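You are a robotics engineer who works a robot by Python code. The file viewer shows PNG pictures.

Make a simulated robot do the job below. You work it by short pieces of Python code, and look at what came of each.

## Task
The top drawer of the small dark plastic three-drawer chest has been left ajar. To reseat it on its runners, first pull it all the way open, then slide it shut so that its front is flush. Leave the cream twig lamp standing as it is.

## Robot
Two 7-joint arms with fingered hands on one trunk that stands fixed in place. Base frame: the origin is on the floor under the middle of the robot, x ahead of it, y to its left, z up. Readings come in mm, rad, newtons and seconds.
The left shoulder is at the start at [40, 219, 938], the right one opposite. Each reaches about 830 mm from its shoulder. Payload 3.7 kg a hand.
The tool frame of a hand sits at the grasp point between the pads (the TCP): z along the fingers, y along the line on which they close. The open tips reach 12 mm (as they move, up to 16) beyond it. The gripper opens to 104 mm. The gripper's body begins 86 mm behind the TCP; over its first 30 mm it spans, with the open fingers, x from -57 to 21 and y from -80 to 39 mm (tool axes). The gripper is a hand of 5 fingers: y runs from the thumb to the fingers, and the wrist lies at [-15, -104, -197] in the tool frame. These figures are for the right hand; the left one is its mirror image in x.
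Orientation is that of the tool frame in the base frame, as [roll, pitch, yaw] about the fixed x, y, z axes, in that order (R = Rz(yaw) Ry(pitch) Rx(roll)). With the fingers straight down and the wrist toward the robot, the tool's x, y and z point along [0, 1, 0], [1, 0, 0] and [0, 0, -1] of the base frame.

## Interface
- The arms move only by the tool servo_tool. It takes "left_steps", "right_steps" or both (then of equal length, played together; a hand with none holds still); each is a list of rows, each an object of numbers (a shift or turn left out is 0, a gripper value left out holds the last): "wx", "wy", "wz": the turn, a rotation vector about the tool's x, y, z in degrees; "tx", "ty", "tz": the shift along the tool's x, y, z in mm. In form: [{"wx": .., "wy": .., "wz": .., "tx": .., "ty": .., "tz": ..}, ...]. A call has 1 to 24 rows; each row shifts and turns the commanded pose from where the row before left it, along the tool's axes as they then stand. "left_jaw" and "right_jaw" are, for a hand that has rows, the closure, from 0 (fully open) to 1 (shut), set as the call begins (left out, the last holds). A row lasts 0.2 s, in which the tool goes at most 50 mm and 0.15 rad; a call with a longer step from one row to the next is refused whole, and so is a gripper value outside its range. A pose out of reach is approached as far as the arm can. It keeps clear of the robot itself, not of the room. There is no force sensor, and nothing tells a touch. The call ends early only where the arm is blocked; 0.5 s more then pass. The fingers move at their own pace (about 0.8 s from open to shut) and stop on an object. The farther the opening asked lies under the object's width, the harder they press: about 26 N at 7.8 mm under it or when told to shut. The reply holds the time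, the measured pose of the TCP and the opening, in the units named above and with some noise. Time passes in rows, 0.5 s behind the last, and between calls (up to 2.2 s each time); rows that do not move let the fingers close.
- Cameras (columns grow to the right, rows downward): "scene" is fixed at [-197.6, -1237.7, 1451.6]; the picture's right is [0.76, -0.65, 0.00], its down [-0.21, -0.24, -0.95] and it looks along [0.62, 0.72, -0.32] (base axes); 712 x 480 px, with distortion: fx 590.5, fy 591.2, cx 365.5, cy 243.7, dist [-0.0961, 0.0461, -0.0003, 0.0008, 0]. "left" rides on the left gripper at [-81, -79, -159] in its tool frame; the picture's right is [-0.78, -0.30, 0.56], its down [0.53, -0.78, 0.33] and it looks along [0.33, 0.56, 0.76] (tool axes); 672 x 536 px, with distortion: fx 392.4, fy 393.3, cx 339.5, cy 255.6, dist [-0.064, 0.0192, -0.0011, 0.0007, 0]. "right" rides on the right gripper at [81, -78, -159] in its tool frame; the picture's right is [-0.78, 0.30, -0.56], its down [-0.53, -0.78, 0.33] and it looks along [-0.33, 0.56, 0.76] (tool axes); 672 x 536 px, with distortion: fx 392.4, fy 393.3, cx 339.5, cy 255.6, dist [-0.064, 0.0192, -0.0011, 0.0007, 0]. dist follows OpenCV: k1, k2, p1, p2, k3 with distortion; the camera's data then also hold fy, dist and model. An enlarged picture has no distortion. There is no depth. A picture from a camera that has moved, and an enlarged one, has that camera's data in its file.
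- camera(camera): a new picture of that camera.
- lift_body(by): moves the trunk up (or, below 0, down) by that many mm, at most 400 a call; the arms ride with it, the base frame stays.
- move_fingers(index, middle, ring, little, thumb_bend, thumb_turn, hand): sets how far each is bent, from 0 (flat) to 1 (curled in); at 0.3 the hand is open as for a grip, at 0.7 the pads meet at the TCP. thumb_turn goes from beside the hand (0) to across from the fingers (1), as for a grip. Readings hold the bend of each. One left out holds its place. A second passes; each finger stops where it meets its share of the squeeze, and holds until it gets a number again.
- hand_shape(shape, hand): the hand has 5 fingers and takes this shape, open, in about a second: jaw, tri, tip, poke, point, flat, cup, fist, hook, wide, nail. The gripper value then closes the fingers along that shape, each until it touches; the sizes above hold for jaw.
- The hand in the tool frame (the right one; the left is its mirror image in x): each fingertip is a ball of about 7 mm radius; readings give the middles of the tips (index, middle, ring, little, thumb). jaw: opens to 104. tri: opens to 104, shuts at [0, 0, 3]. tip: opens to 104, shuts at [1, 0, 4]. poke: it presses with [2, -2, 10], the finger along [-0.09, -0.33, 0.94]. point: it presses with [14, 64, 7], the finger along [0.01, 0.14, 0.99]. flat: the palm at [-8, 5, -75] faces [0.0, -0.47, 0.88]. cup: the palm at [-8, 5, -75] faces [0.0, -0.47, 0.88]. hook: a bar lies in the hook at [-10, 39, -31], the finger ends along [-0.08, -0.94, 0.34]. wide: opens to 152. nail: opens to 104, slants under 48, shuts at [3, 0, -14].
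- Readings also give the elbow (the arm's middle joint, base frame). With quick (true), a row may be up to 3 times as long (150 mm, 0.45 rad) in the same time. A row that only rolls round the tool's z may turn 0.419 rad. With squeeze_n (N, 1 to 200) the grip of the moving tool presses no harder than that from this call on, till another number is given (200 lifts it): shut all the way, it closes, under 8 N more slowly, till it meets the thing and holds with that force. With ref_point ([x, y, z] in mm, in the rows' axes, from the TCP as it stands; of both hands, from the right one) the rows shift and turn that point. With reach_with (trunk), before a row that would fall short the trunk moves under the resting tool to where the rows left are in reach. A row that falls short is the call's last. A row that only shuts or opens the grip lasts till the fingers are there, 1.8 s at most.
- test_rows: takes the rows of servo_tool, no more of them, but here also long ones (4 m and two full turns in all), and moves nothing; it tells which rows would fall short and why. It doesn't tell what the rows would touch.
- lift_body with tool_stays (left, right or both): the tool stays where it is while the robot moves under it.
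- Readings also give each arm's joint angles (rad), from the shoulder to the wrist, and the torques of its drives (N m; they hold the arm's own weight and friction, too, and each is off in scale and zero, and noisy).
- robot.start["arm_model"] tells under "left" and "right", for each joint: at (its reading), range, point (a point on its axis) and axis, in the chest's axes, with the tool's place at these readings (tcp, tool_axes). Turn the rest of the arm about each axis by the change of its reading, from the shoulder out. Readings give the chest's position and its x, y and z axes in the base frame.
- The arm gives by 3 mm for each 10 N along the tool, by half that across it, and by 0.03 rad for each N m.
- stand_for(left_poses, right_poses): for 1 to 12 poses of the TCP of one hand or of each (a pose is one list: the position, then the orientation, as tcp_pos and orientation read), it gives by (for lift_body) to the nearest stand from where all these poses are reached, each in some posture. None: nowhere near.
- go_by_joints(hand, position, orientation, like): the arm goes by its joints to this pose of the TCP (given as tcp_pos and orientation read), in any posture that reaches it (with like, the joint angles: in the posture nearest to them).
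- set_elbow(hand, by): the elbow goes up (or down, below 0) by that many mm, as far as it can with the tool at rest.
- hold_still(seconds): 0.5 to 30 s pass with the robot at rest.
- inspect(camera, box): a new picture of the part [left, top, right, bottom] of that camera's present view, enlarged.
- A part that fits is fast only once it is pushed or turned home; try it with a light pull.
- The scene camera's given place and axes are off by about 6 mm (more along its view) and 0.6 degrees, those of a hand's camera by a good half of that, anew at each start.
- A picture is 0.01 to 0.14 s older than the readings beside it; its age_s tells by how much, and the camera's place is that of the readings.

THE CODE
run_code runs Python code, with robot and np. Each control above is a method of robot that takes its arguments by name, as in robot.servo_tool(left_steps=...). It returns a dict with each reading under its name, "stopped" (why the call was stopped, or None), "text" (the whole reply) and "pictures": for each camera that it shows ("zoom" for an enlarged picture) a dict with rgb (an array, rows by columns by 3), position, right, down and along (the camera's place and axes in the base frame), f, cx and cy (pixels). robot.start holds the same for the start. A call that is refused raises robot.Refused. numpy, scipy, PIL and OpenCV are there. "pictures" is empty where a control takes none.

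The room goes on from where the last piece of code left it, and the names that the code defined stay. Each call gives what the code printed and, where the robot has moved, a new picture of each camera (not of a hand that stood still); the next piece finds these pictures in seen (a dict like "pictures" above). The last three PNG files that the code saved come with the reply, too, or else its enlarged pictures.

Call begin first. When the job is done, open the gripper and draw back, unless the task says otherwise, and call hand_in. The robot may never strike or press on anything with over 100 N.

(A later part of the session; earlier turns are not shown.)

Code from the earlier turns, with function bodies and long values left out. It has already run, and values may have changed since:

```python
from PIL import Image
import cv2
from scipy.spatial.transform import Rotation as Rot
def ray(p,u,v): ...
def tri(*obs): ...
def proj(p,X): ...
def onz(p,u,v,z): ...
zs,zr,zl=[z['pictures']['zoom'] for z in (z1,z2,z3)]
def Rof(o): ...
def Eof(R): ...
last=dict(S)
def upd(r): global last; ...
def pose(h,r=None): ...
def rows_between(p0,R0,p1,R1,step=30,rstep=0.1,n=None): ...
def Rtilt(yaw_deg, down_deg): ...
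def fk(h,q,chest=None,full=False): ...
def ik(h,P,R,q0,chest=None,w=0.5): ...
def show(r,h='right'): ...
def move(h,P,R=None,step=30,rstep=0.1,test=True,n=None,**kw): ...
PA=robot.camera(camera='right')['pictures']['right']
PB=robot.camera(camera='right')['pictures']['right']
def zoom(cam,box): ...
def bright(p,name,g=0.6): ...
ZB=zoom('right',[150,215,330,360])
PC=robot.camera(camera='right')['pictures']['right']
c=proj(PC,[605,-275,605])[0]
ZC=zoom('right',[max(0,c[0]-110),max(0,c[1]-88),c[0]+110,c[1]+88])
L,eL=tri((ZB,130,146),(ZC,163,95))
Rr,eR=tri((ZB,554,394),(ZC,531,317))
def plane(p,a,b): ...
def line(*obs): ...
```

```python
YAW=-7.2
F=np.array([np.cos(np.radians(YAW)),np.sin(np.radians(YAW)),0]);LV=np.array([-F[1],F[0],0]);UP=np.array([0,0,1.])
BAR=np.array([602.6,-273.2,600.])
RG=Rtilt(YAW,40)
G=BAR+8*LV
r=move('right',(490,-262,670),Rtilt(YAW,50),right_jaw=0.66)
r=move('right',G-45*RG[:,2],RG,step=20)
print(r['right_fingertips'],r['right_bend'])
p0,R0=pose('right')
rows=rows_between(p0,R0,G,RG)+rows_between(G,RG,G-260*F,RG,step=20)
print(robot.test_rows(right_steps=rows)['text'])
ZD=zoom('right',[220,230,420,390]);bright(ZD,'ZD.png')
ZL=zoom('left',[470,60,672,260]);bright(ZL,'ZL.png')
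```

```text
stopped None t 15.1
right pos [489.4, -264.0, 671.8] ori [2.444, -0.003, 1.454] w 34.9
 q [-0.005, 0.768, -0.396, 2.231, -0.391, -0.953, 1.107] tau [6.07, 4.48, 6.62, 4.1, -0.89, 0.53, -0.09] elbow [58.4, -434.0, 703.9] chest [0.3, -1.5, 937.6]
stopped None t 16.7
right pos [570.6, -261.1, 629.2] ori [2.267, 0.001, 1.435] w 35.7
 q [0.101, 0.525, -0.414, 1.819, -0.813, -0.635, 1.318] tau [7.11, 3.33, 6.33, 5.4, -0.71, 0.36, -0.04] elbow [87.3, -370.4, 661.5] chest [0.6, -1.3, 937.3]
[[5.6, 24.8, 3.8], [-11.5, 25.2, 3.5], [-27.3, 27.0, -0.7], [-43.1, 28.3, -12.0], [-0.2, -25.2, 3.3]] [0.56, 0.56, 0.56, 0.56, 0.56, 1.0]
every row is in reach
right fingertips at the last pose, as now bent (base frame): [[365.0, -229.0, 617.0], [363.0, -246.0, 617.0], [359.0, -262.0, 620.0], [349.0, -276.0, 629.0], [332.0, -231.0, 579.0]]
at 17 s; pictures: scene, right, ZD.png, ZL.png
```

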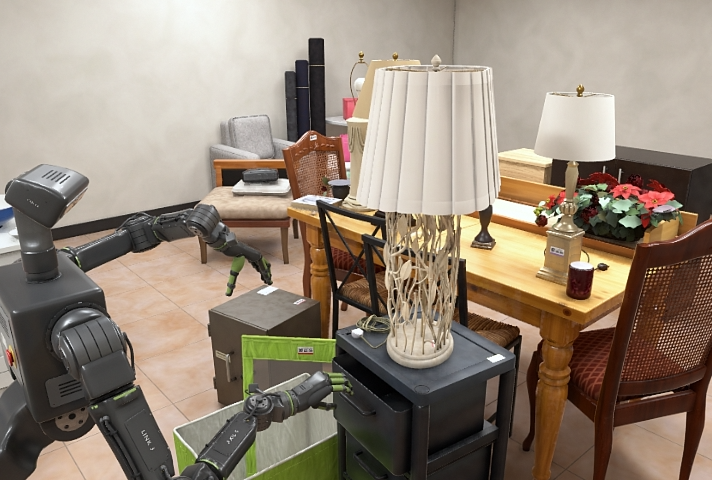

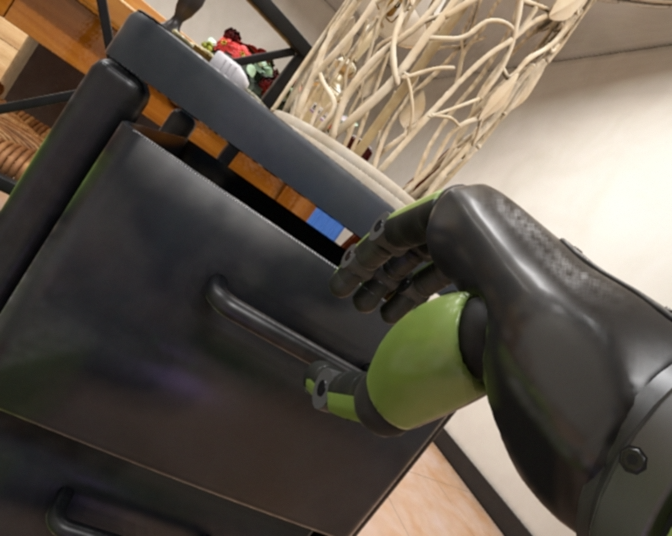

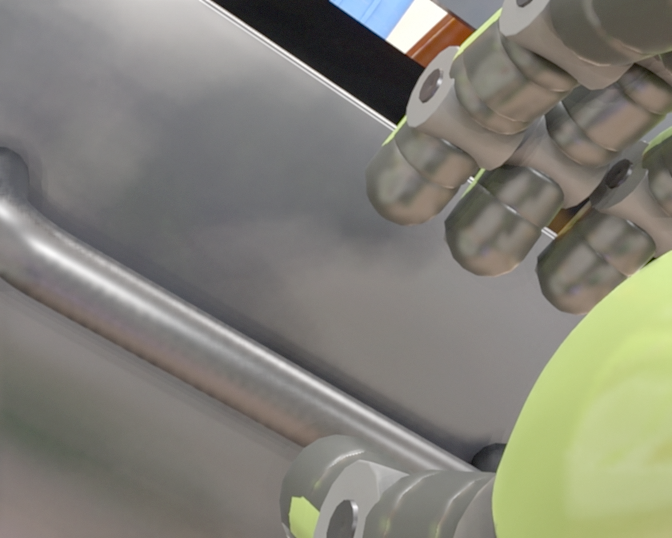

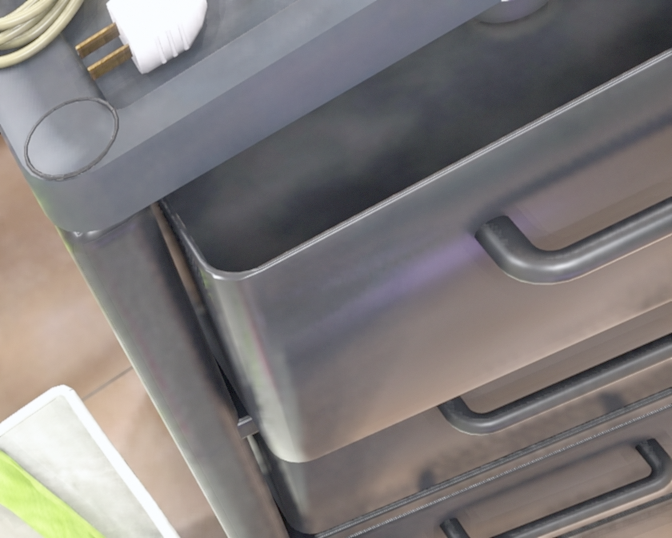

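```python
def overlay(p,pts,name,g=0.6,col=(255,0,0)):
    a=(255*(p['rgb']/255.)**g).astype(np.uint8).copy()
    for u,v in proj(p,pts): cv2.circle(a,(int(round(u)),int(round(v))),3,col,-1)
    Image.fromarray(a).save(name)
p,R=pose('right')
tips=[p+R@np.array(t) for t in last['right_fingertips']]
overlay(ZD,tips+[BAR+s*LV for s in range(-50,51,10)]+[L,Rr],'ZD.png')
print('bar',line((ZB,(170,218),(500,412)),(ZC,(200,207),(460,358)),(ZD,(60,277),(300,410))))
r=move('left',(500,40,850),Rtilt(-55,90))
```

```text
bar (array([ 603.25, -275.02,  598.42]), array([0.14, 0.99, 0.  ]), np.float64(-7.807891816450834))
stopped None t 19.9
left pos [499.4, 40.8, 850.7] ori [3.141, -0.001, 0.612] w 103.6
 q [1.501, 0.548, -1.117, 1.7, 1.454, -1.356, 0.168] tau [16.41, 0.0, 6.87, -1.01, -0.05, 0.66, 0.02] elbow [318.8, 369.6, 928.8] chest [0.7, -0.4, 938.7]
at 20 s; pictures: scene, left, ZD.png
```

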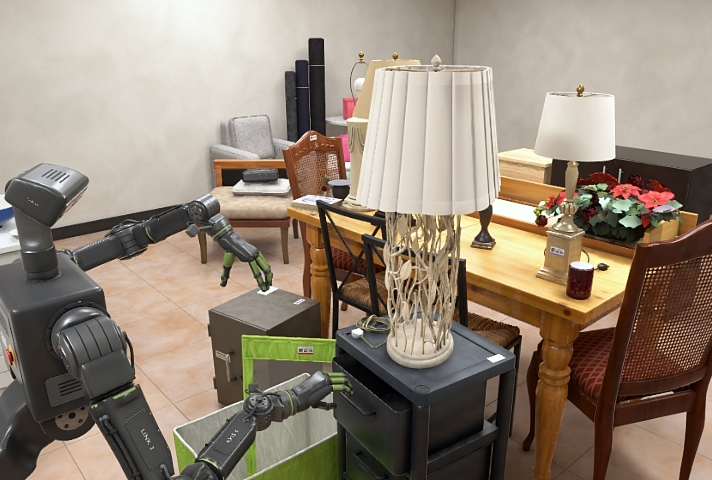

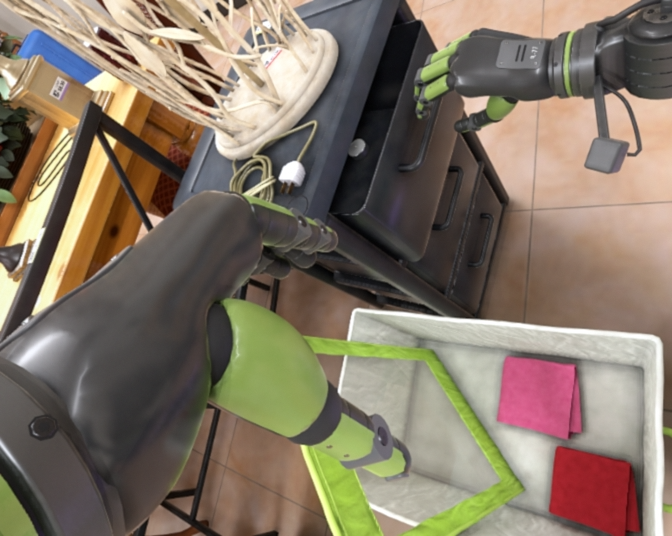

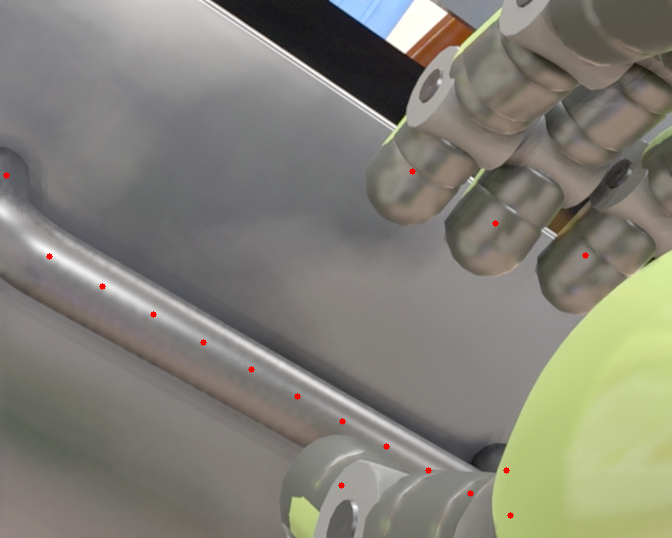

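```python
REF_S=robot.camera(camera='scene')['pictures']['scene']
REF_L=robot.camera(camera='left')['pictures']['left']
BOX_LAMP=[370,40,500,128]
REF_LAMP=zoom('scene',BOX_LAMP)
BOX_CH=[380,320,530,421]
REF_CH=zoom('scene',BOX_CH)
G=BAR+8*LV+np.array([0.3,0,-1.])
r=move('right',G-15*RG[:,2]-2*RG[:,1],RG,step=10,right_jaw=0.72)
r=move('right',G+0*RG[:,2]-2*RG[:,1],RG,step=5)
print(r['right_fingertips'])
ZE=zoom('right',[250,250,430,394]);bright(ZE,'ZE.png')
ZL=zoom('left',[360,60,500,190]);bright(ZL,'ZL.png')
```

```text
stopped None t 21.7
right pos [592.4, -264.9, 607.2] ori [2.269, 0.002, 1.445] w 26.6
 q [0.145, 0.471, -0.396, 1.674, -0.894, -0.536, 1.382] tau [7.85, 3.54, 5.96, 5.49, -0.6, 0.19, -0.06] elbow [100.2, -355.8, 658.4] chest [0.8, -0.4, 938.7]
stopped None t 22.7
right pos [602.7, -265.0, 597.6] ori [2.269, 0.002, 1.445] w 26.6
 q [0.166, 0.44, -0.384, 1.607, -0.942, -0.496, 1.415] tau [8.6, 3.01, 5.25, 5.49, -0.58, 0.06, -0.08] elbow [106.5, -347.9, 656.8] chest [0.9, -0.3, 938.7]
[[6.1, 22.1, 4.1], [-11.2, 21.2, 4.3], [-27.1, 22.5, -0.3], [-42.9, 23.7, -11.8], [0.3, -22.3, 3.5]]
at 23 s; pictures: scene, right, ZE.png, ZL.png
```

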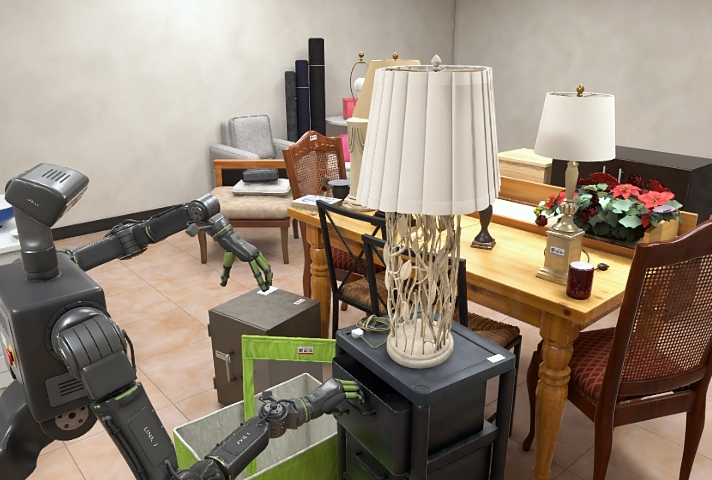

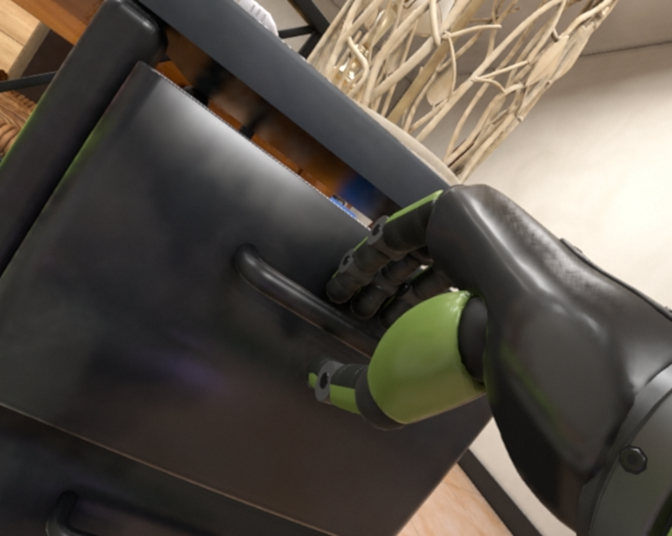

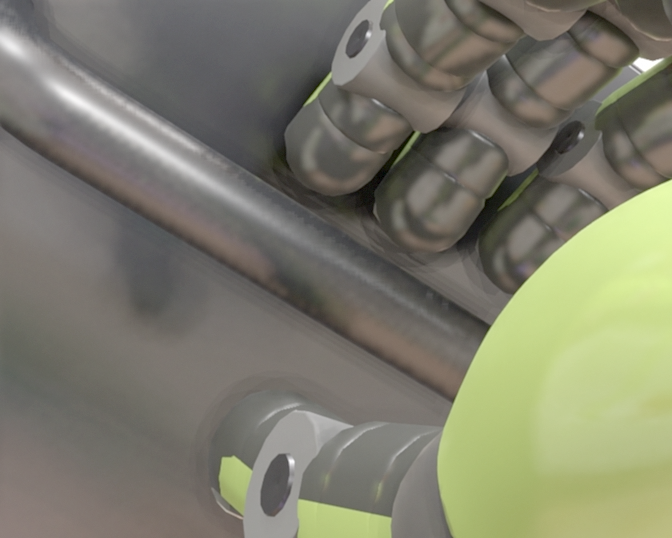

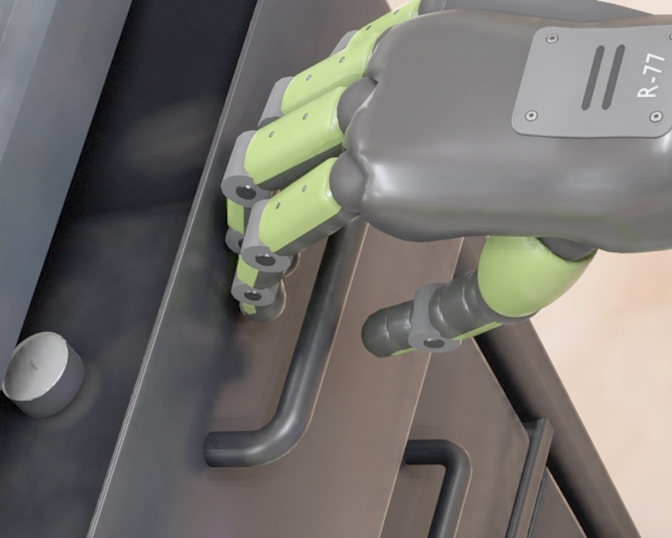

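```python
r=upd(robot.servo_tool(right_steps=[dict(ty=0.5),dict(ty=0.5,tz=0.5),dict(tz=0.5),{},{}],right_jaw=1.0,squeeze_n=20)); show(r)
print(r['right_fingertips'],r['right_bend'])
ZE=zoom('right',[250,250,430,394]);bright(ZE,'ZE.png')
ZL=zoom('left',[360,60,500,190]);bright(ZL,'ZL.png')
```

```text
stopped None t 24.5
right pos [602.7, -264.6, 598.9] ori [2.268, 0.006, 1.444] w 5.4
 q [0.169, 0.442, -0.386, 1.604, -0.942, -0.494, 1.414] tau [7.97, 3.51, 5.31, 4.59, -0.32, 0.02, 0.07] elbow [107.8, -347.0, 656.4] chest [0.8, -0.2, 938.7]
[[4.1, 9.4, 3.7], [-11.3, 11.0, 4.0], [-27.8, 11.7, 0.1], [-41.5, 6.8, -12.0], [-1.1, -8.5, 3.0]] [0.67, 0.67, 0.67, 0.71, 0.68, 1.0]
at 25 s; pictures: scene, right, ZE.png, ZL.png
```

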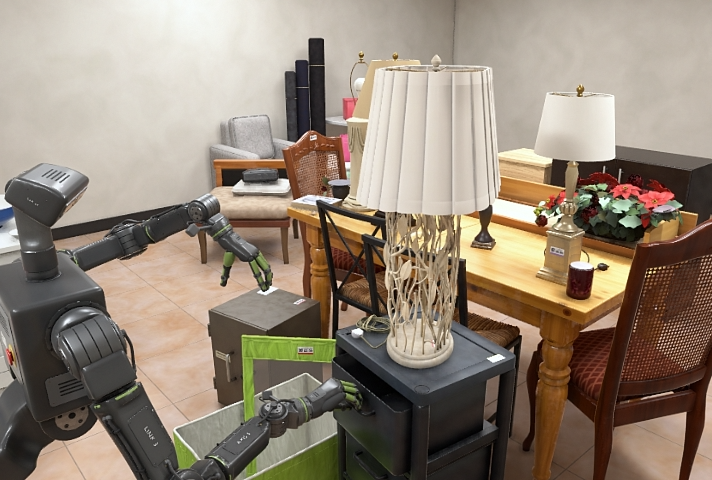

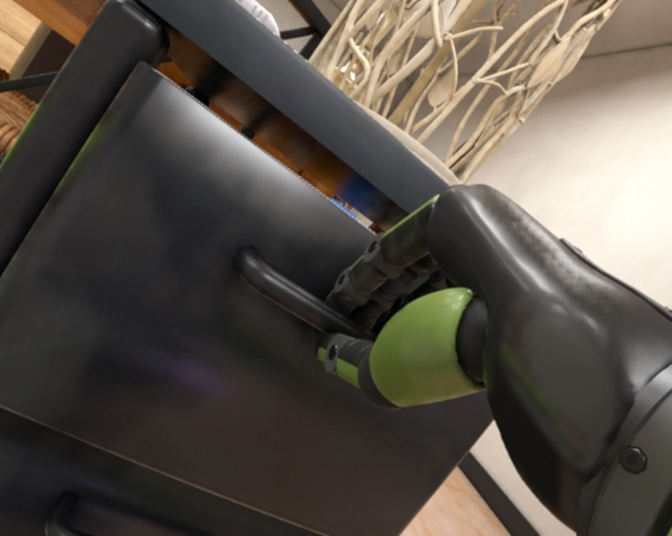

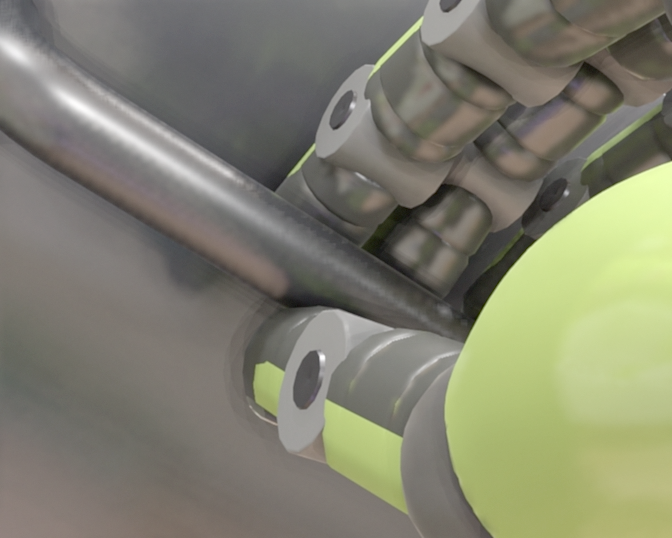

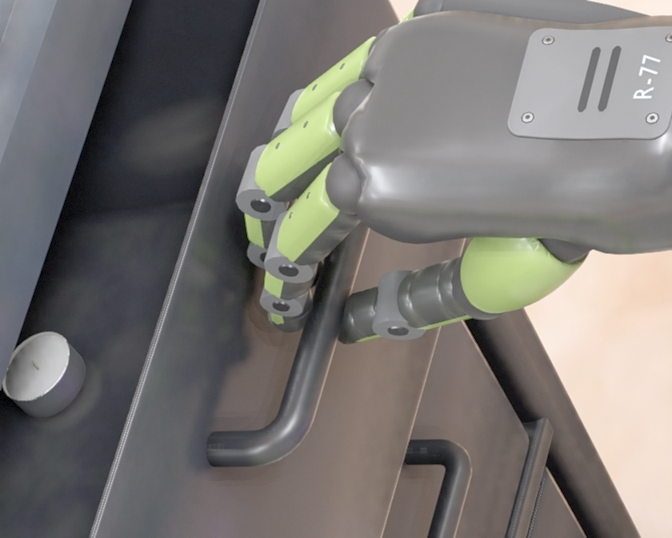

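```python
def gray(p): return cv2.GaussianBlur(cv2.cvtColor(p['rgb'],cv2.COLOR_RGB2GRAY).astype(np.float32),(0,0),1.0)
def shift(ref,cur,box,m=40):
    a,b=gray(ref),gray(cur);x0,y0,x1,y1=box
    X0,Y0=max(0,x0-m),max(0,y0-m)
    res=cv2.matchTemplate(b[Y0:y1+m,X0:x1+m],a[y0:y1,x0:x1],cv2.TM_CCOEFF_NORMED)
    _,mx,_,(i,j)=cv2.minMaxLoc(res)
    def sub(l,c,r): return 0.5*(l-r)/(l-2*c+r+1e-12)
    di=sub(*res[j,i-1:i+2]) if 0<i<res.shape[1]-1 else 0
    dj=sub(*res[j-1:j+2,i]) if 0<j<res.shape[0]-1 else 0
    return np.array([X0+i+di-x0,Y0+j+dj-y0,mx])
def watch():
    a=zoom('scene',BOX_LAMP);b=zoom('scene',BOX_CH)
    s1=shift(REF_LAMP,a,(280,60,450,200));s2=shift(REF_CH,b,(480,130,640,260))
    print(' lamp top shift mm',s1[:2]*1270/a['f'],round(s1[2],2),' chest shift mm',s2[:2]*1450/b['f'],round(s2[2],2))
GP,GR=pose('right'); cmd=0.
def slide(d,step=5,pics=True):
    # d>0 pulls out
    global cmd
    n=int(np.ceil(abs(d)/step)); t=RG.T@(-F*d/n)
    r=upd(robot.servo_tool(right_steps=[dict(tx=float(t[0]),ty=float(t[1]),tz=float(t[2])) for _ in range(n)]))
    cmd+=d
    p,R=pose('right');e=p-GP
    print('cmd',cmd,'meas out/left/up',np.array([-e@F,e@LV,e[2]]),'rot',np.degrees(Rot.from_matrix(RG.T@R).as_rotvec()),'w',r['right_width'],'stop',r['stopped'])
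    print(' tau',r['right_joint torques'],'q',r['right_joint angles'],'tips',r['right_fingertips'][0],r['right_fingertips'][4])
    if pics: watch()
    return r
watch()
slide(15);slide(25)
ZL=zoom('left',[320,20,600,260]);bright(ZL,'ZL.png')
```

```text
lamp top shift mm [0. 0.] 1.0  chest shift mm [0. 0.] 1.0
cmd 15.0 meas out/left/up [12.71  0.11 -0.7 ] rot [-0.05 -0.15 -0.25] w 5.4 stop None
 tau [6.28, 3.35, 5.09, 4.02, -0.26, -0.32, 0.03] q [0.126, 0.447, -0.377, 1.653, -0.951, -0.508, 1.41] tips [4.1, 9.4, 3.7] [-1.1, -8.5, 3.0]
 lamp top shift mm [0. 0.] 1.0  chest shift mm [-0.    0.01] 1.0
cmd 40.0 meas out/left/up [38.75  0.35 -0.9 ] rot [-0.05 -0.06 -0.33] w 4.9 stop None
 tau [5.45, 3.59, 5.83, 3.38, -0.36, -0.72, 0.04] q [0.049, 0.473, -0.377, 1.747, -0.958, -0.545, 1.414] tips [4.1, 9.4, 3.7] [-1.5, -9.8, 2.0]
 lamp top shift mm [0. 0.] 1.0  chest shift mm [0. 0.] 1.0
at 27 s; pictures: scene, right, ZL.png
```

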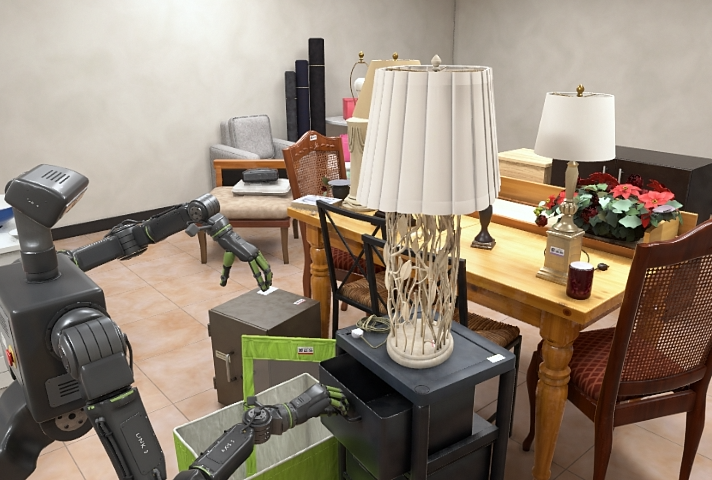

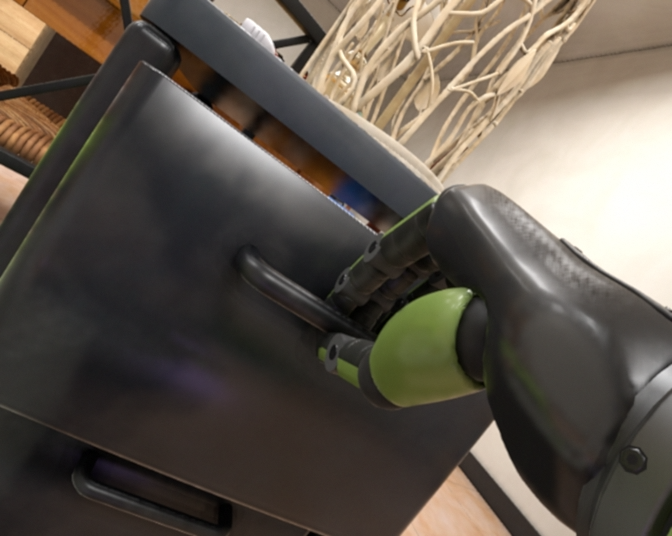

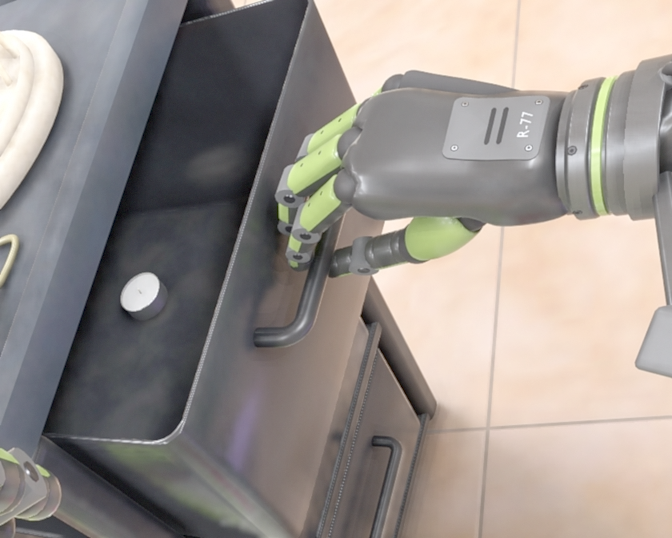

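```python
REF_H=robot.camera(camera='right')['pictures']['right']
LOG=[]
def jac(r):
    P,R,pts,ax=fk('right',np.array(r['right_joint angles']),r['chest position'],full=True)
    return np.array([np.cross(ax[i],P-pts[i]) for i in range(7)])/1000.
def step(d):
    global cmd
    n=int(np.ceil(abs(d)/4)); t=RG.T@(-F*d/n)
    r=upd(robot.servo_tool(right_steps=[dict(tx=float(t[0]),ty=float(t[1]),tz=float(t[2])) for _ in range(n)]))
    cmd+=d
    p,R=pose('right');e=p-GP
    a=zoom('scene',BOX_LAMP);s1=shift(REF_LAMP,a,(280,60,450,200))[:2]*1270/a['f']
    h=robot.camera(camera='right')['pictures']['right'];s2=shift(REF_H,h,(222,232,300,310),m=25)
    out=-e@F
    LOG.append((cmd,out,r['right_joint torques'],jac(r)@F))
    print('cmd %.0f out %.1f lag %.1f l/u %.1f %.1f'%(cmd,out,cmd-out,e@LV,e[2]),'rot',np.degrees(Rot.from_matrix(RG.T@R).as_rotvec()),'w',r['right_width'],'lamp',s1,'slip px',s2[:2],'tau',r['right_joint torques'][:6],r['stopped'] or '')
    return r,cmd-out,np.linalg.norm(s1),np.linalg.norm(s2[:2])
for i in range(10):
    r,lag,lamp,slip=step(8)
    if r['stopped'] or lag>3.8 or lamp>0.6 or slip>3: print('halt');break
print(jac(last)@F)
ZL=zoom('left',[320,20,660,300]);bright(ZL,'ZL.png')
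```

```text
cmd 48 out 47.6 lag 0.4 l/u 0.2 -0.2 rot [-0.05 -0.06 -0.33] w 4.9 lamp [0. 0.] slip px [ 0.45 -0.29] tau [4.39, 3.77, 5.61, 4.11, -0.22, -0.53] 
cmd 56 out 54.5 lag 1.5 l/u -2.6 -0.8 rot [ 0.06 -0.27 -0.22] w 4.9 lamp [0. 0.] slip px [-1.7  -1.11] tau [5.35, 3.23, 5.61, 4.3, -0.57, -0.3] 
cmd 64 out 62.4 lag 1.6 l/u -0.5 -1.5 rot [ 0.06 -0.19 -0.21] w 5.1 lamp [-0.  0.] slip px [-2.   -0.89] tau [5.26, 3.13, 5.39, 5.05, -0.57, -0.14] 
cmd 72 out 70.6 lag 1.4 l/u 0.5 -0.2 rot [ 0.06 -0.19 -0.21] w 5.2 lamp [0. 0.] slip px [-1.9  -0.95] tau [4.77, 3.54, 5.79, 5.23, -0.66, -0.31] 
cmd 80 out 79.3 lag 0.7 l/u -1.0 0.6 rot [-0.11 -0.1  -0.29] w 5.2 lamp [-0.  0.] slip px [-1.09 -0.94] tau [4.01, 3.0, 5.18, 4.42, -0.41, -0.39] 
cmd 88 out 87.2 lag 0.8 l/u -0.2 -1.1 rot [-0.11 -0.1  -0.29] w 5.4 lamp [-0.  0.] slip px [-0.76 -1.16] tau [3.97, 2.75, 4.46, 4.14, -0.35, -0.13] 
cmd 96 out 95.1 lag 0.9 l/u 0.3 -1.4 rot [-0.05  0.02 -0.24] w 5.4 lamp [0. 0.] slip px [-1.25 -0.75] tau [3.62, 3.41, 4.95, 5.04, -0.37, -0.08] 
cmd 104 out 104.2 lag -0.2 l/u 0.4 -0.1 rot [-0.05 -0.11 -0.21] w 5.8 lamp [-0.  0.] slip px [-1.37 -0.72] tau [4.14, 3.42, 5.62, 4.93, -0.71, -0.39] 
cmd 112 out 111.7 lag 0.3 l/u 0.3 -1.4 rot [-0.05 -0.15 -0.25] w 5.8 lamp [0. 0.] slip px [-0.86 -1.12] tau [2.58, 3.07, 5.13, 4.26, -0.45, -0.79] 
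cmd 120 out 120.5 lag -0.5 l/u -0.7 -0.3 rot [ 0.   -0.07 -0.24] w 5.7 lamp [0. 0.] slip px [-1.34 -0.78] tau [3.3, 3.46, 6.08, 4.47, -0.69, -0.82] 
[ 0.34  0.04  0.19 -0.02 -0.03 -0.01  0.  ]
at 35 s; pictures: scene, right, ZL.png
```

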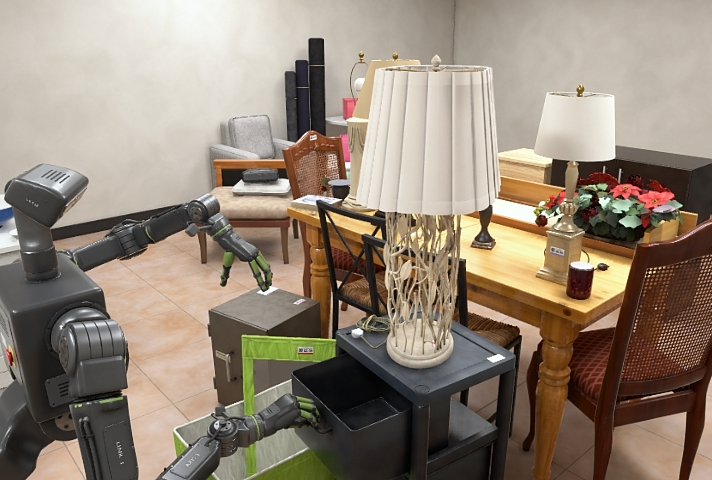

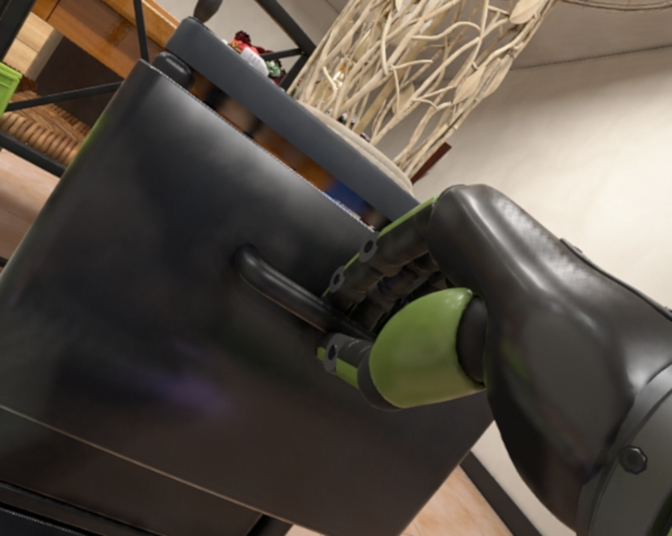

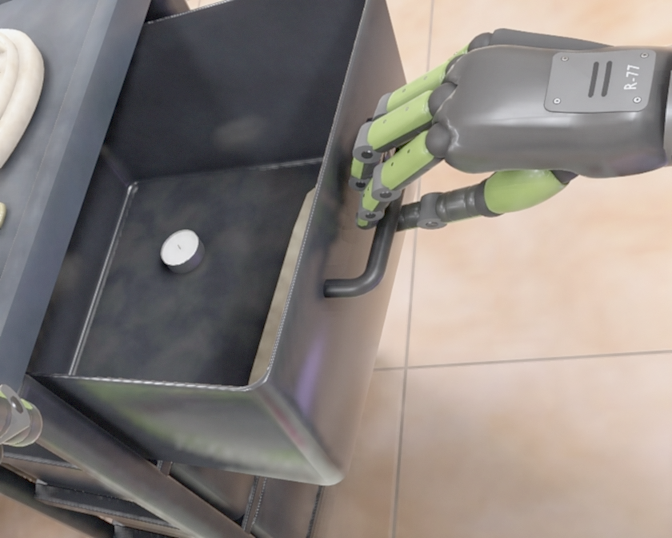

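```python
def loc(X): 
    d=np.array(X)-BAR; return np.array([d@F,d@LV,X[2]])
print('front top left corner',loc(onz(ZL,258,385,646)))
for z in (460,470,480): print('back bottom corner',z,loc(onz(ZL,133,185,z)))
print('chest top right front/back',loc(onz(zs,358,234,717)),loc(onz(zs,603,150,717)))
for i in range(6):
    r,lag,lamp,slip=step(6)
    if r['stopped'] or lag>3.5 or lamp>0.6 or slip>3.5: print('halt');break
ZL=zoom('left',[320,20,660,300]);bright(ZL,'ZL.png')
ZS=zoom('scene',[270,320,510,480]);bright(ZS,'ZS.png')
```

```text
front top left corner [-88.65 155.34 646.  ]
back bottom corner 460 [ 194.64 -139.5   460.  ]
back bottom corner 470 [ 186.47 -131.45  470.  ]
back bottom corner 480 [ 178.3  -123.41  480.  ]
chest top right front/back [  68.62 -171.46  717.  ] [ 352.85 -187.94  717.  ]
cmd 126 out 124.9 lag 1.1 l/u -0.4 -0.6 rot [-0.05  0.1  -0.23] w 4.6 lamp [0. 0.] slip px [-2.27  0.14] tau [2.93, 3.6, 5.77, 4.57, -0.65, -0.86] 
cmd 132 out 131.7 lag 0.3 l/u -0.3 -0.1 rot [-0.11 -0.07 -0.24] w 4.6 lamp [0. 0.] slip px [-1.64 -0.26] tau [1.97, 3.48, 4.8, 4.51, -0.41, -0.43] 
cmd 138 out 138.1 lag -0.1 l/u 0.7 -0.7 rot [ 0.   -0.15 -0.25] w 4.6 lamp [0. 0.] slip px [-1.29  0.08] tau [1.76, 2.71, 4.23, 4.13, -0.36, -0.49] 
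cmd 144 out 143.3 lag 0.7 l/u 0.1 -1.3 rot [ 0.   -0.07 -0.24] w 4.6 lamp [-0.  0.] slip px [-1.48  0.22] tau [1.72, 2.83, 4.57, 4.34, -0.49, -0.5] 
cmd 150 out 148.8 lag 1.2 l/u -0.8 -0.7 rot [ 0.   -0.07 -0.24] w 4.6 lamp [0. 0.] slip px [-1.94 -0.08] tau [1.92, 2.9, 5.48, 4.58, -0.71, -0.87] 
cmd 156 out 156.3 lag -0.3 l/u 0.4 0.0 rot [ 0.    0.02 -0.32] w 4.6 lamp [0. 0.] slip px [-1.93 -0.12] tau [2.25, 3.54, 5.1, 4.62, -0.6, -1.07]
at 39 s; pictures: scene, right, ZL.png, ZS.png
```

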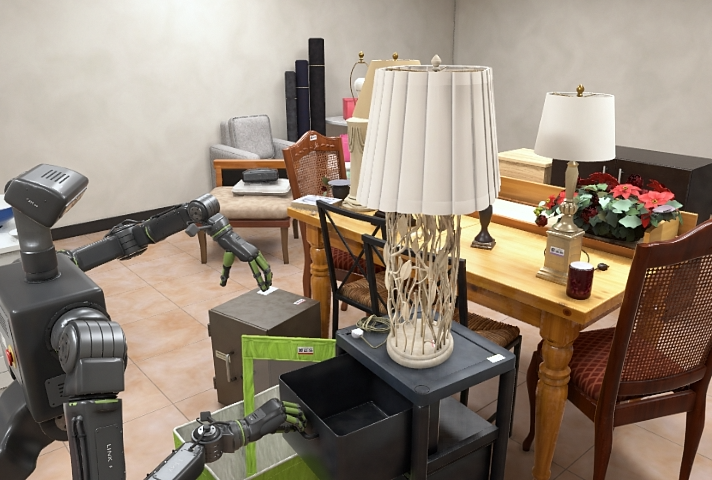

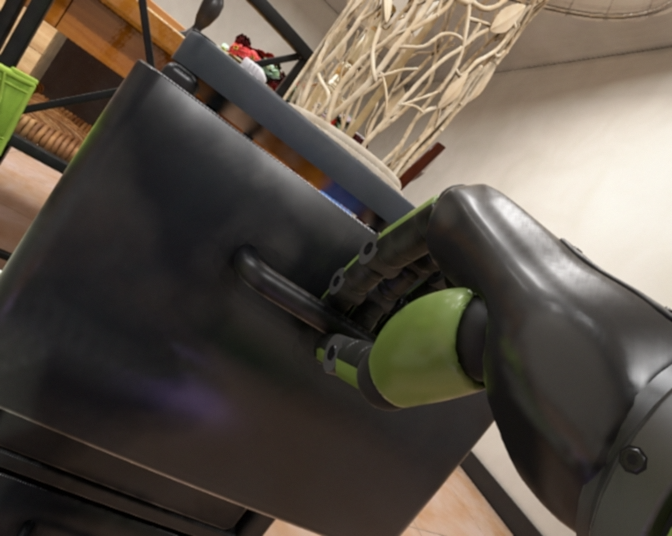

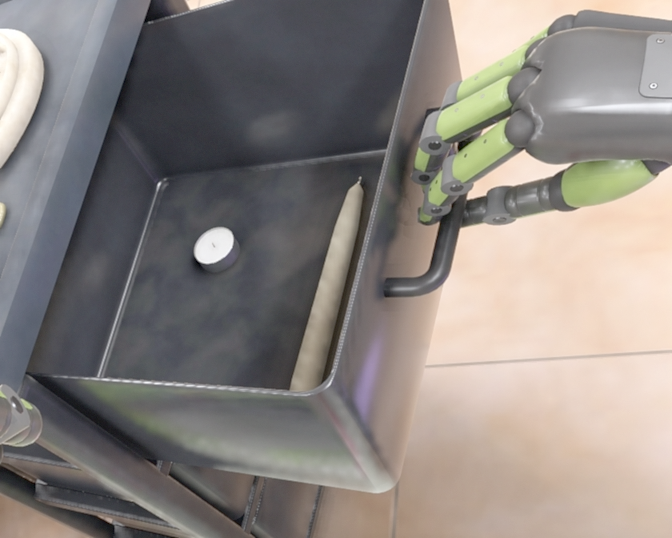

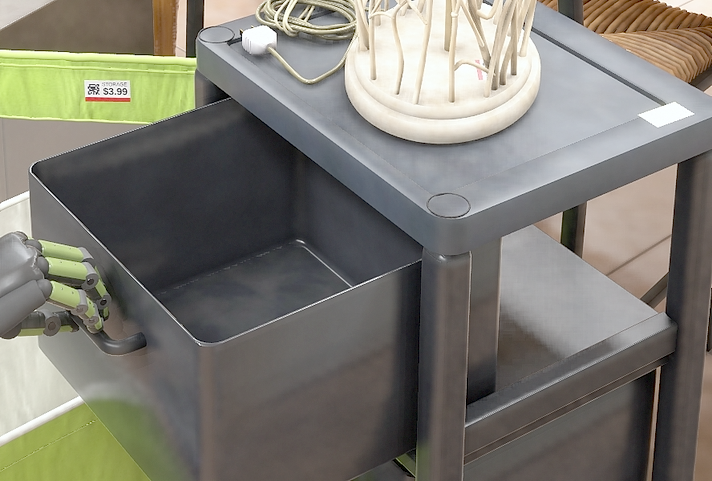

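```python
for i in range(6):
    r,lag,lamp,slip=step(4)
    if r['stopped'] or lag>3.0 or lamp>0.5 or slip>4: print('halt');break
ZL=zoom('left',[320,20,660,300]);bright(ZL,'ZL.png')
ZS=zoom('scene',[270,320,510,480]);bright(ZS,'ZS.png')
```

```text
cmd 160 out 159.1 lag 0.9 l/u -0.1 -0.6 rot [-0.11 -0.01 -0.36] w 4.6 lamp [-0.  0.] slip px [-2.78 -1.  ] tau [1.53, 2.89, 5.36, 4.21, -0.64, -0.91] 
cmd 164 out 164.1 lag -0.1 l/u 0.8 -0.5 rot [-0.05 -0.09 -0.37] w 4.6 lamp [0. 0.] slip px [-1.38  0.11] tau [1.13, 2.88, 5.08, 3.96, -0.43, -1.07] 
cmd 168 out 165.6 lag 2.4 l/u 0.0 -0.8 rot [-0.17 -0.06 -0.24] w 5.4 lamp [0. 0.] slip px [-1.2  0. ] tau [-0.27, 2.75, 3.69, 4.41, -0.4, -0.89] 
cmd 172 out 166.8 lag 5.2 l/u -0.3 -0.3 rot [-0.11 -0.01 -0.44] w 5.6 lamp [-0.  0.] slip px [-1.24 -0.94] tau [-1.92, 2.78, 3.55, 4.3, -0.28, -0.96] 
halt
at 41 s; pictures: scene, right, ZL.png, ZS.png
```

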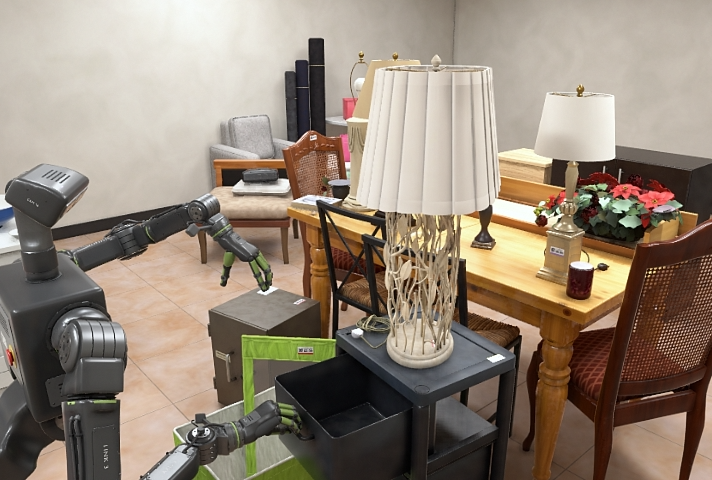

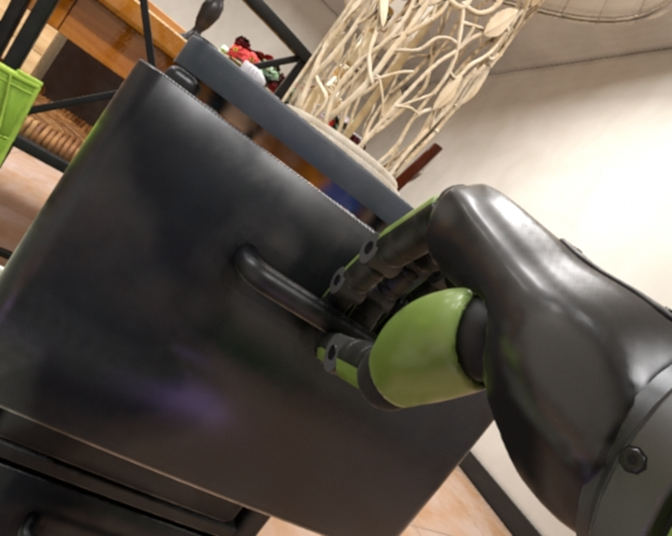

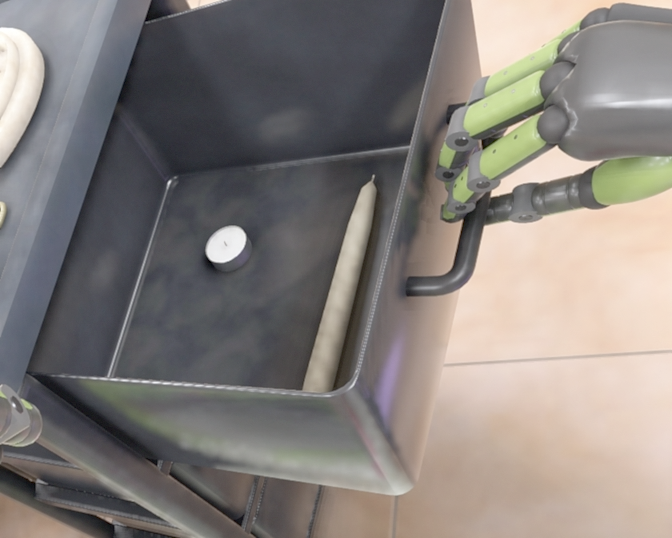

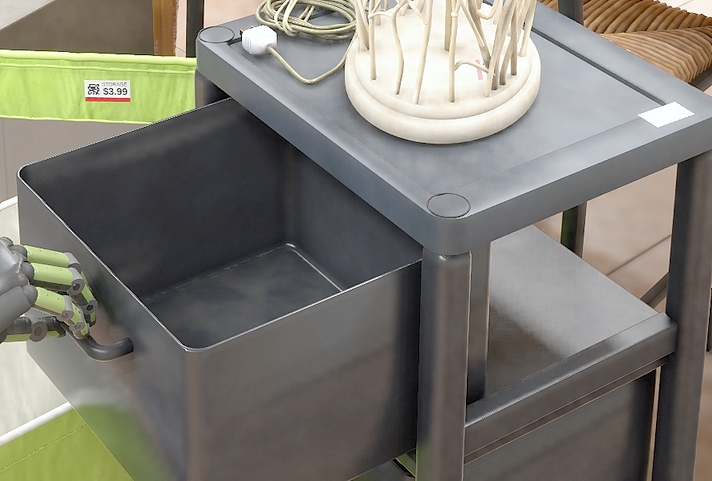

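```python
BOX_D=[270,350,390,431]
D0=zoom('scene',BOX_D)
r,lag,lamp,slip=step(3)
r=upd(robot.hold_still(seconds=1.0))
D1=zoom('scene',BOX_D)
print('drawer corner shift mm',shift(D0,D1,(20,110,160,230))[:2]*1420/D1['f'])
watch()
PL=robot.camera(camera='left')['pictures']['left'];bright(PL,'PL.png',0.8);bright(D1,'D1.png')
```

```text
cmd 175 out 170.3 lag 4.7 l/u -0.3 -1.2 rot [-0.11 -0.01 -0.44] w 5.7 lamp [-0.25 -0.02] slip px [-0.86 -2.19] tau [-3.25, 3.23, 2.44, 4.79, -0.23, -1.17] 
drawer corner shift mm [-0.01  0.01]
 lamp top shift mm [-0.02  0.  ] 1.0  chest shift mm [0.   0.01] 1.0
at 43 s; pictures: scene, PL.png, D1.png
```

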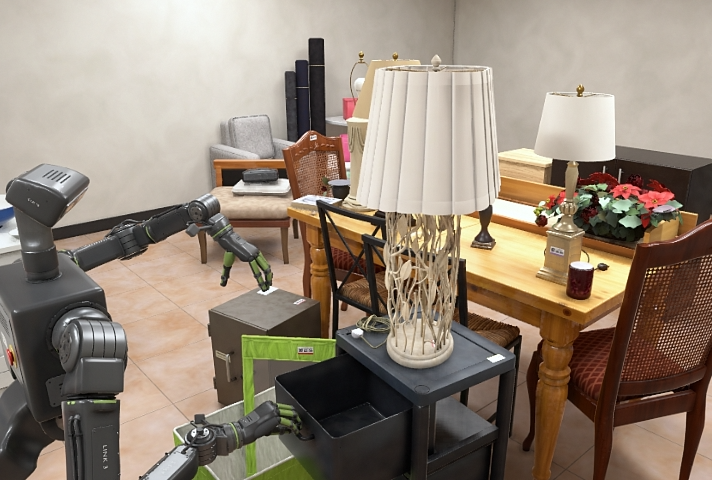

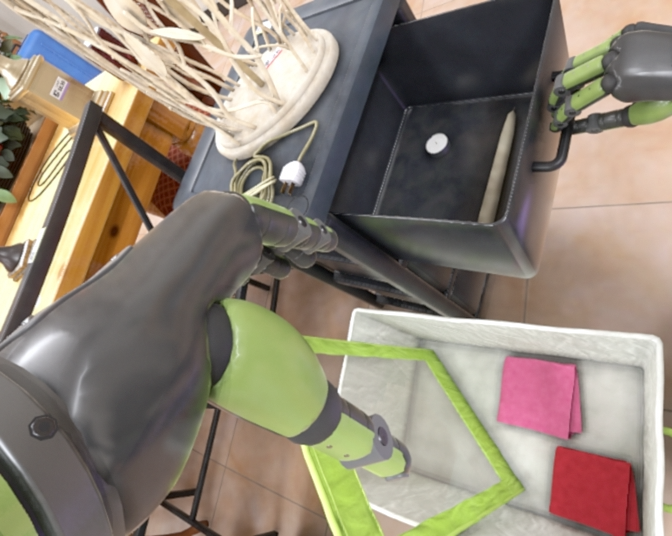

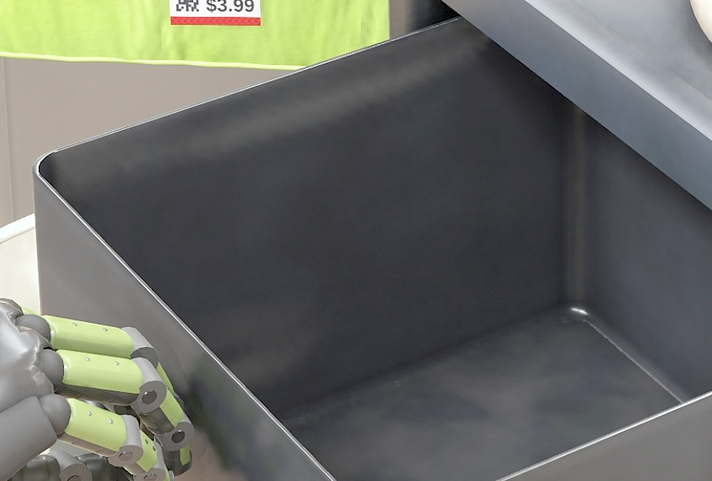

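```python
for d in (-12,-23,-35,-35,-35,-35,-22):
    r,lag,lamp,slip=step(d)
    if r['stopped'] or abs(lag)>4 or lamp>0.6 or slip>7: print('halt');break
ZL=zoom('left',[310,20,540,300]);bright(ZL,'ZL.png')
ZS=zoom('scene',[300,330,500,480]);bright(ZS,'ZS.png')
```

```text
cmd 163 out 165.0 lag -2.0 l/u 0.3 -1.1 rot [-0.28  0.04 -0.48] w 5.7 lamp [-0.01  0.  ] slip px [ 0.33 -2.19] tau [2.53, 3.24, 5.62, 4.79, -0.52, -0.79] 
cmd 140 out 141.0 lag -1.0 l/u -0.3 -1.2 rot [-0.28  0.08 -0.52] w 5.7 lamp [-0.01  0.  ] slip px [ 0.22 -2.11] tau [3.76, 3.14, 6.61, 5.07, -0.59, -0.99] 
cmd 105 out 105.9 lag -0.9 l/u 0.5 -2.2 rot [-0.28  0.03 -0.4 ] w 5.8 lamp [-0.  0.] slip px [ 1.   -1.09] tau [6.31, 3.01, 6.38, 5.97, -1.05, -0.09] 
cmd 70 out 69.2 lag 0.8 l/u -0.6 -0.4 rot [-0.17  0.1  -0.23] w 4.8 lamp [-0.01  0.  ] slip px [ 0.36 -1.29] tau [8.33, 3.62, 7.13, 6.81, -0.98, 0.25] 
cmd 35 out 33.7 lag 1.3 l/u -0.7 -2.1 rot [-0.17 -0.06 -0.33] w 4.8 lamp [-0.01  0.  ] slip px [ 0.93 -1.07] tau [9.19, 3.15, 7.03, 6.68, -0.83, 0.33] 
cmd 0 out -0.6 lag 0.6 l/u -0.7 -1.9 rot [-0.23  0.14 -0.27] w 4.9 lamp [-0.  0.] slip px [ 0.88 -1.88] tau [10.27, 3.25, 7.05, 6.64, -0.79, 0.17] 
cmd -22 out -23.0 lag 1.0 l/u 0.3 -1.7 rot [-0.23  0.14 -0.27] w 4.9 lamp [-0.  0.] slip px [ 1.8  -0.96] tau [11.0, 2.61, 5.86, 6.89, -0.61, 0.67]
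at 56 s; pictures: scene, right, ZL.png, ZS.png
```

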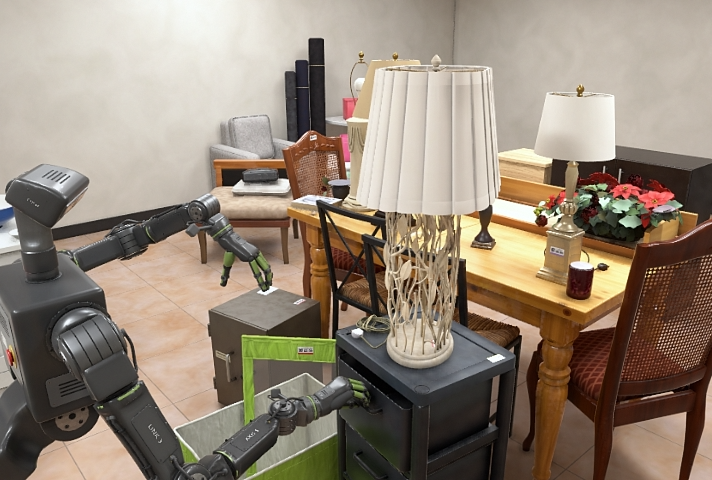

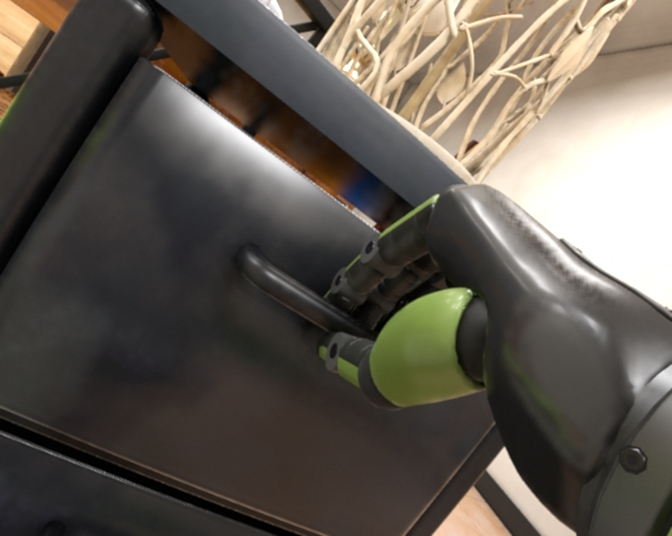

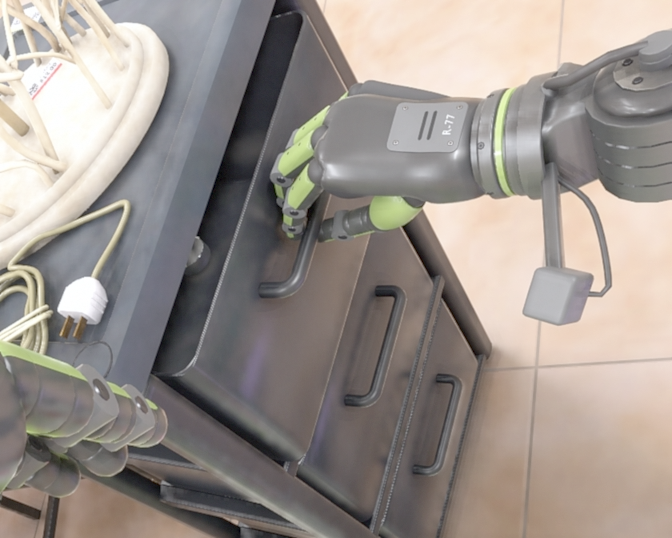

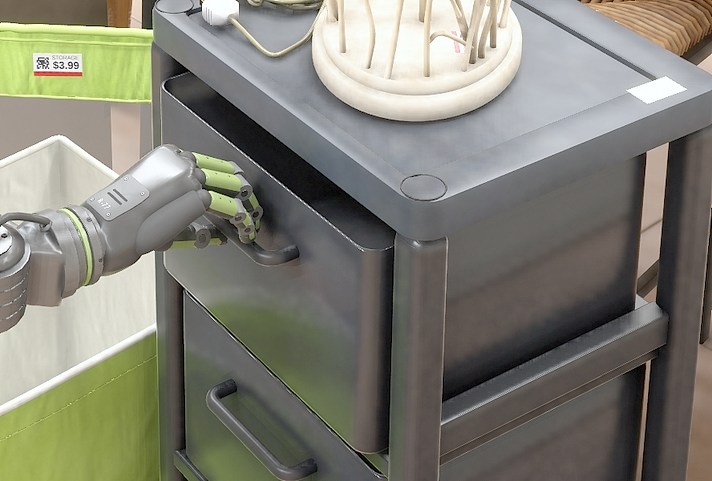

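```python
BOX_H=[380,130,450,186]
prev=zoom('scene',[350,395,410,435])
def dstep(d):
    global prev
    r,lag,lamp,slip=step(d)
    cur=zoom('scene',[350,395,410,435])
    s=shift(prev,cur,(200,190,360,290),m=60); prev=cur
    mv=s[0]*1250/cur['f']/(F@cur['right'])
    print('    handle moved mm %.2f (%.2f)'%(mv,s[2]))
    return r,lag,lamp,mv
for d in (-6,-6,-3,-3,-3,-3,-3,-3):
    r,lag,lamp,mv=dstep(d)
    if r['stopped'] or lag<-3.2 or lamp>0.4 or abs(mv)<0.4: print('halt');break
bright(prev,'H.png')
ZL=zoom('left',[310,20,540,300]);bright(ZL,'ZL.png')
ZS=zoom('scene',[300,330,500,480]);bright(ZS,'ZS.png')
```

```text
cmd -28 out -29.2 lag 1.2 l/u 0.1 -2.9 rot [-0.23  0.14 -0.27] w 4.9 lamp [-0.  0.] slip px [ 2.   -1.05] tau [11.52, 2.17, 5.54, 6.91, -0.65, 0.89] 
    handle moved mm 4.30 (1.00)
cmd -34 out -33.2 lag -0.8 l/u -0.5 -3.1 rot [-0.28  0.14 -0.27] w 4.9 lamp [-0.  0.] slip px [ 1.9  -0.92] tau [11.76, 2.51, 5.42, 6.72, -0.71, 0.55] 
    handle moved mm 5.26 (0.99)
cmd -37 out -37.5 lag 0.5 l/u -1.5 -2.0 rot [-0.23  0.14 -0.27] w 4.9 lamp [-0.  0.] slip px [ 2.26 -1.12] tau [12.01, 2.0, 5.33, 6.9, -0.63, 0.88] 
    handle moved mm 2.89 (0.99)
cmd -40 out -42.4 lag 2.4 l/u -0.5 -2.2 rot [-0.17  0.09 -0.15] w 4.9 lamp [-0.01  0.  ] slip px [ 1.3  -1.02] tau [13.6, 1.97, 5.94, 7.49, -0.93, 0.9] 
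    handle moved mm 3.17 (1.00)
cmd -43 out -43.9 lag 0.9 l/u -1.5 -2.7 rot [-0.17  0.05 -0.11] w 5.0 lamp [-0.  0.] slip px [ 2.26 -0.16] tau [13.91, 2.15, 5.87, 7.62, -0.88, 1.22] 
    handle moved mm 1.76 (0.99)
cmd -46 out -44.1 lag -1.9 l/u -1.4 -2.5 rot [-0.11  0.05 -0.19] w 4.8 lamp [-0.  0.] slip px [ 3.06 -1.05] tau [14.94, 1.85, 6.62, 7.66, -0.96, 1.19] 
    handle moved mm 0.02 (1.00)
halt
at 59 s; pictures: scene, right, H.png, ZL.png, ZS.png
```

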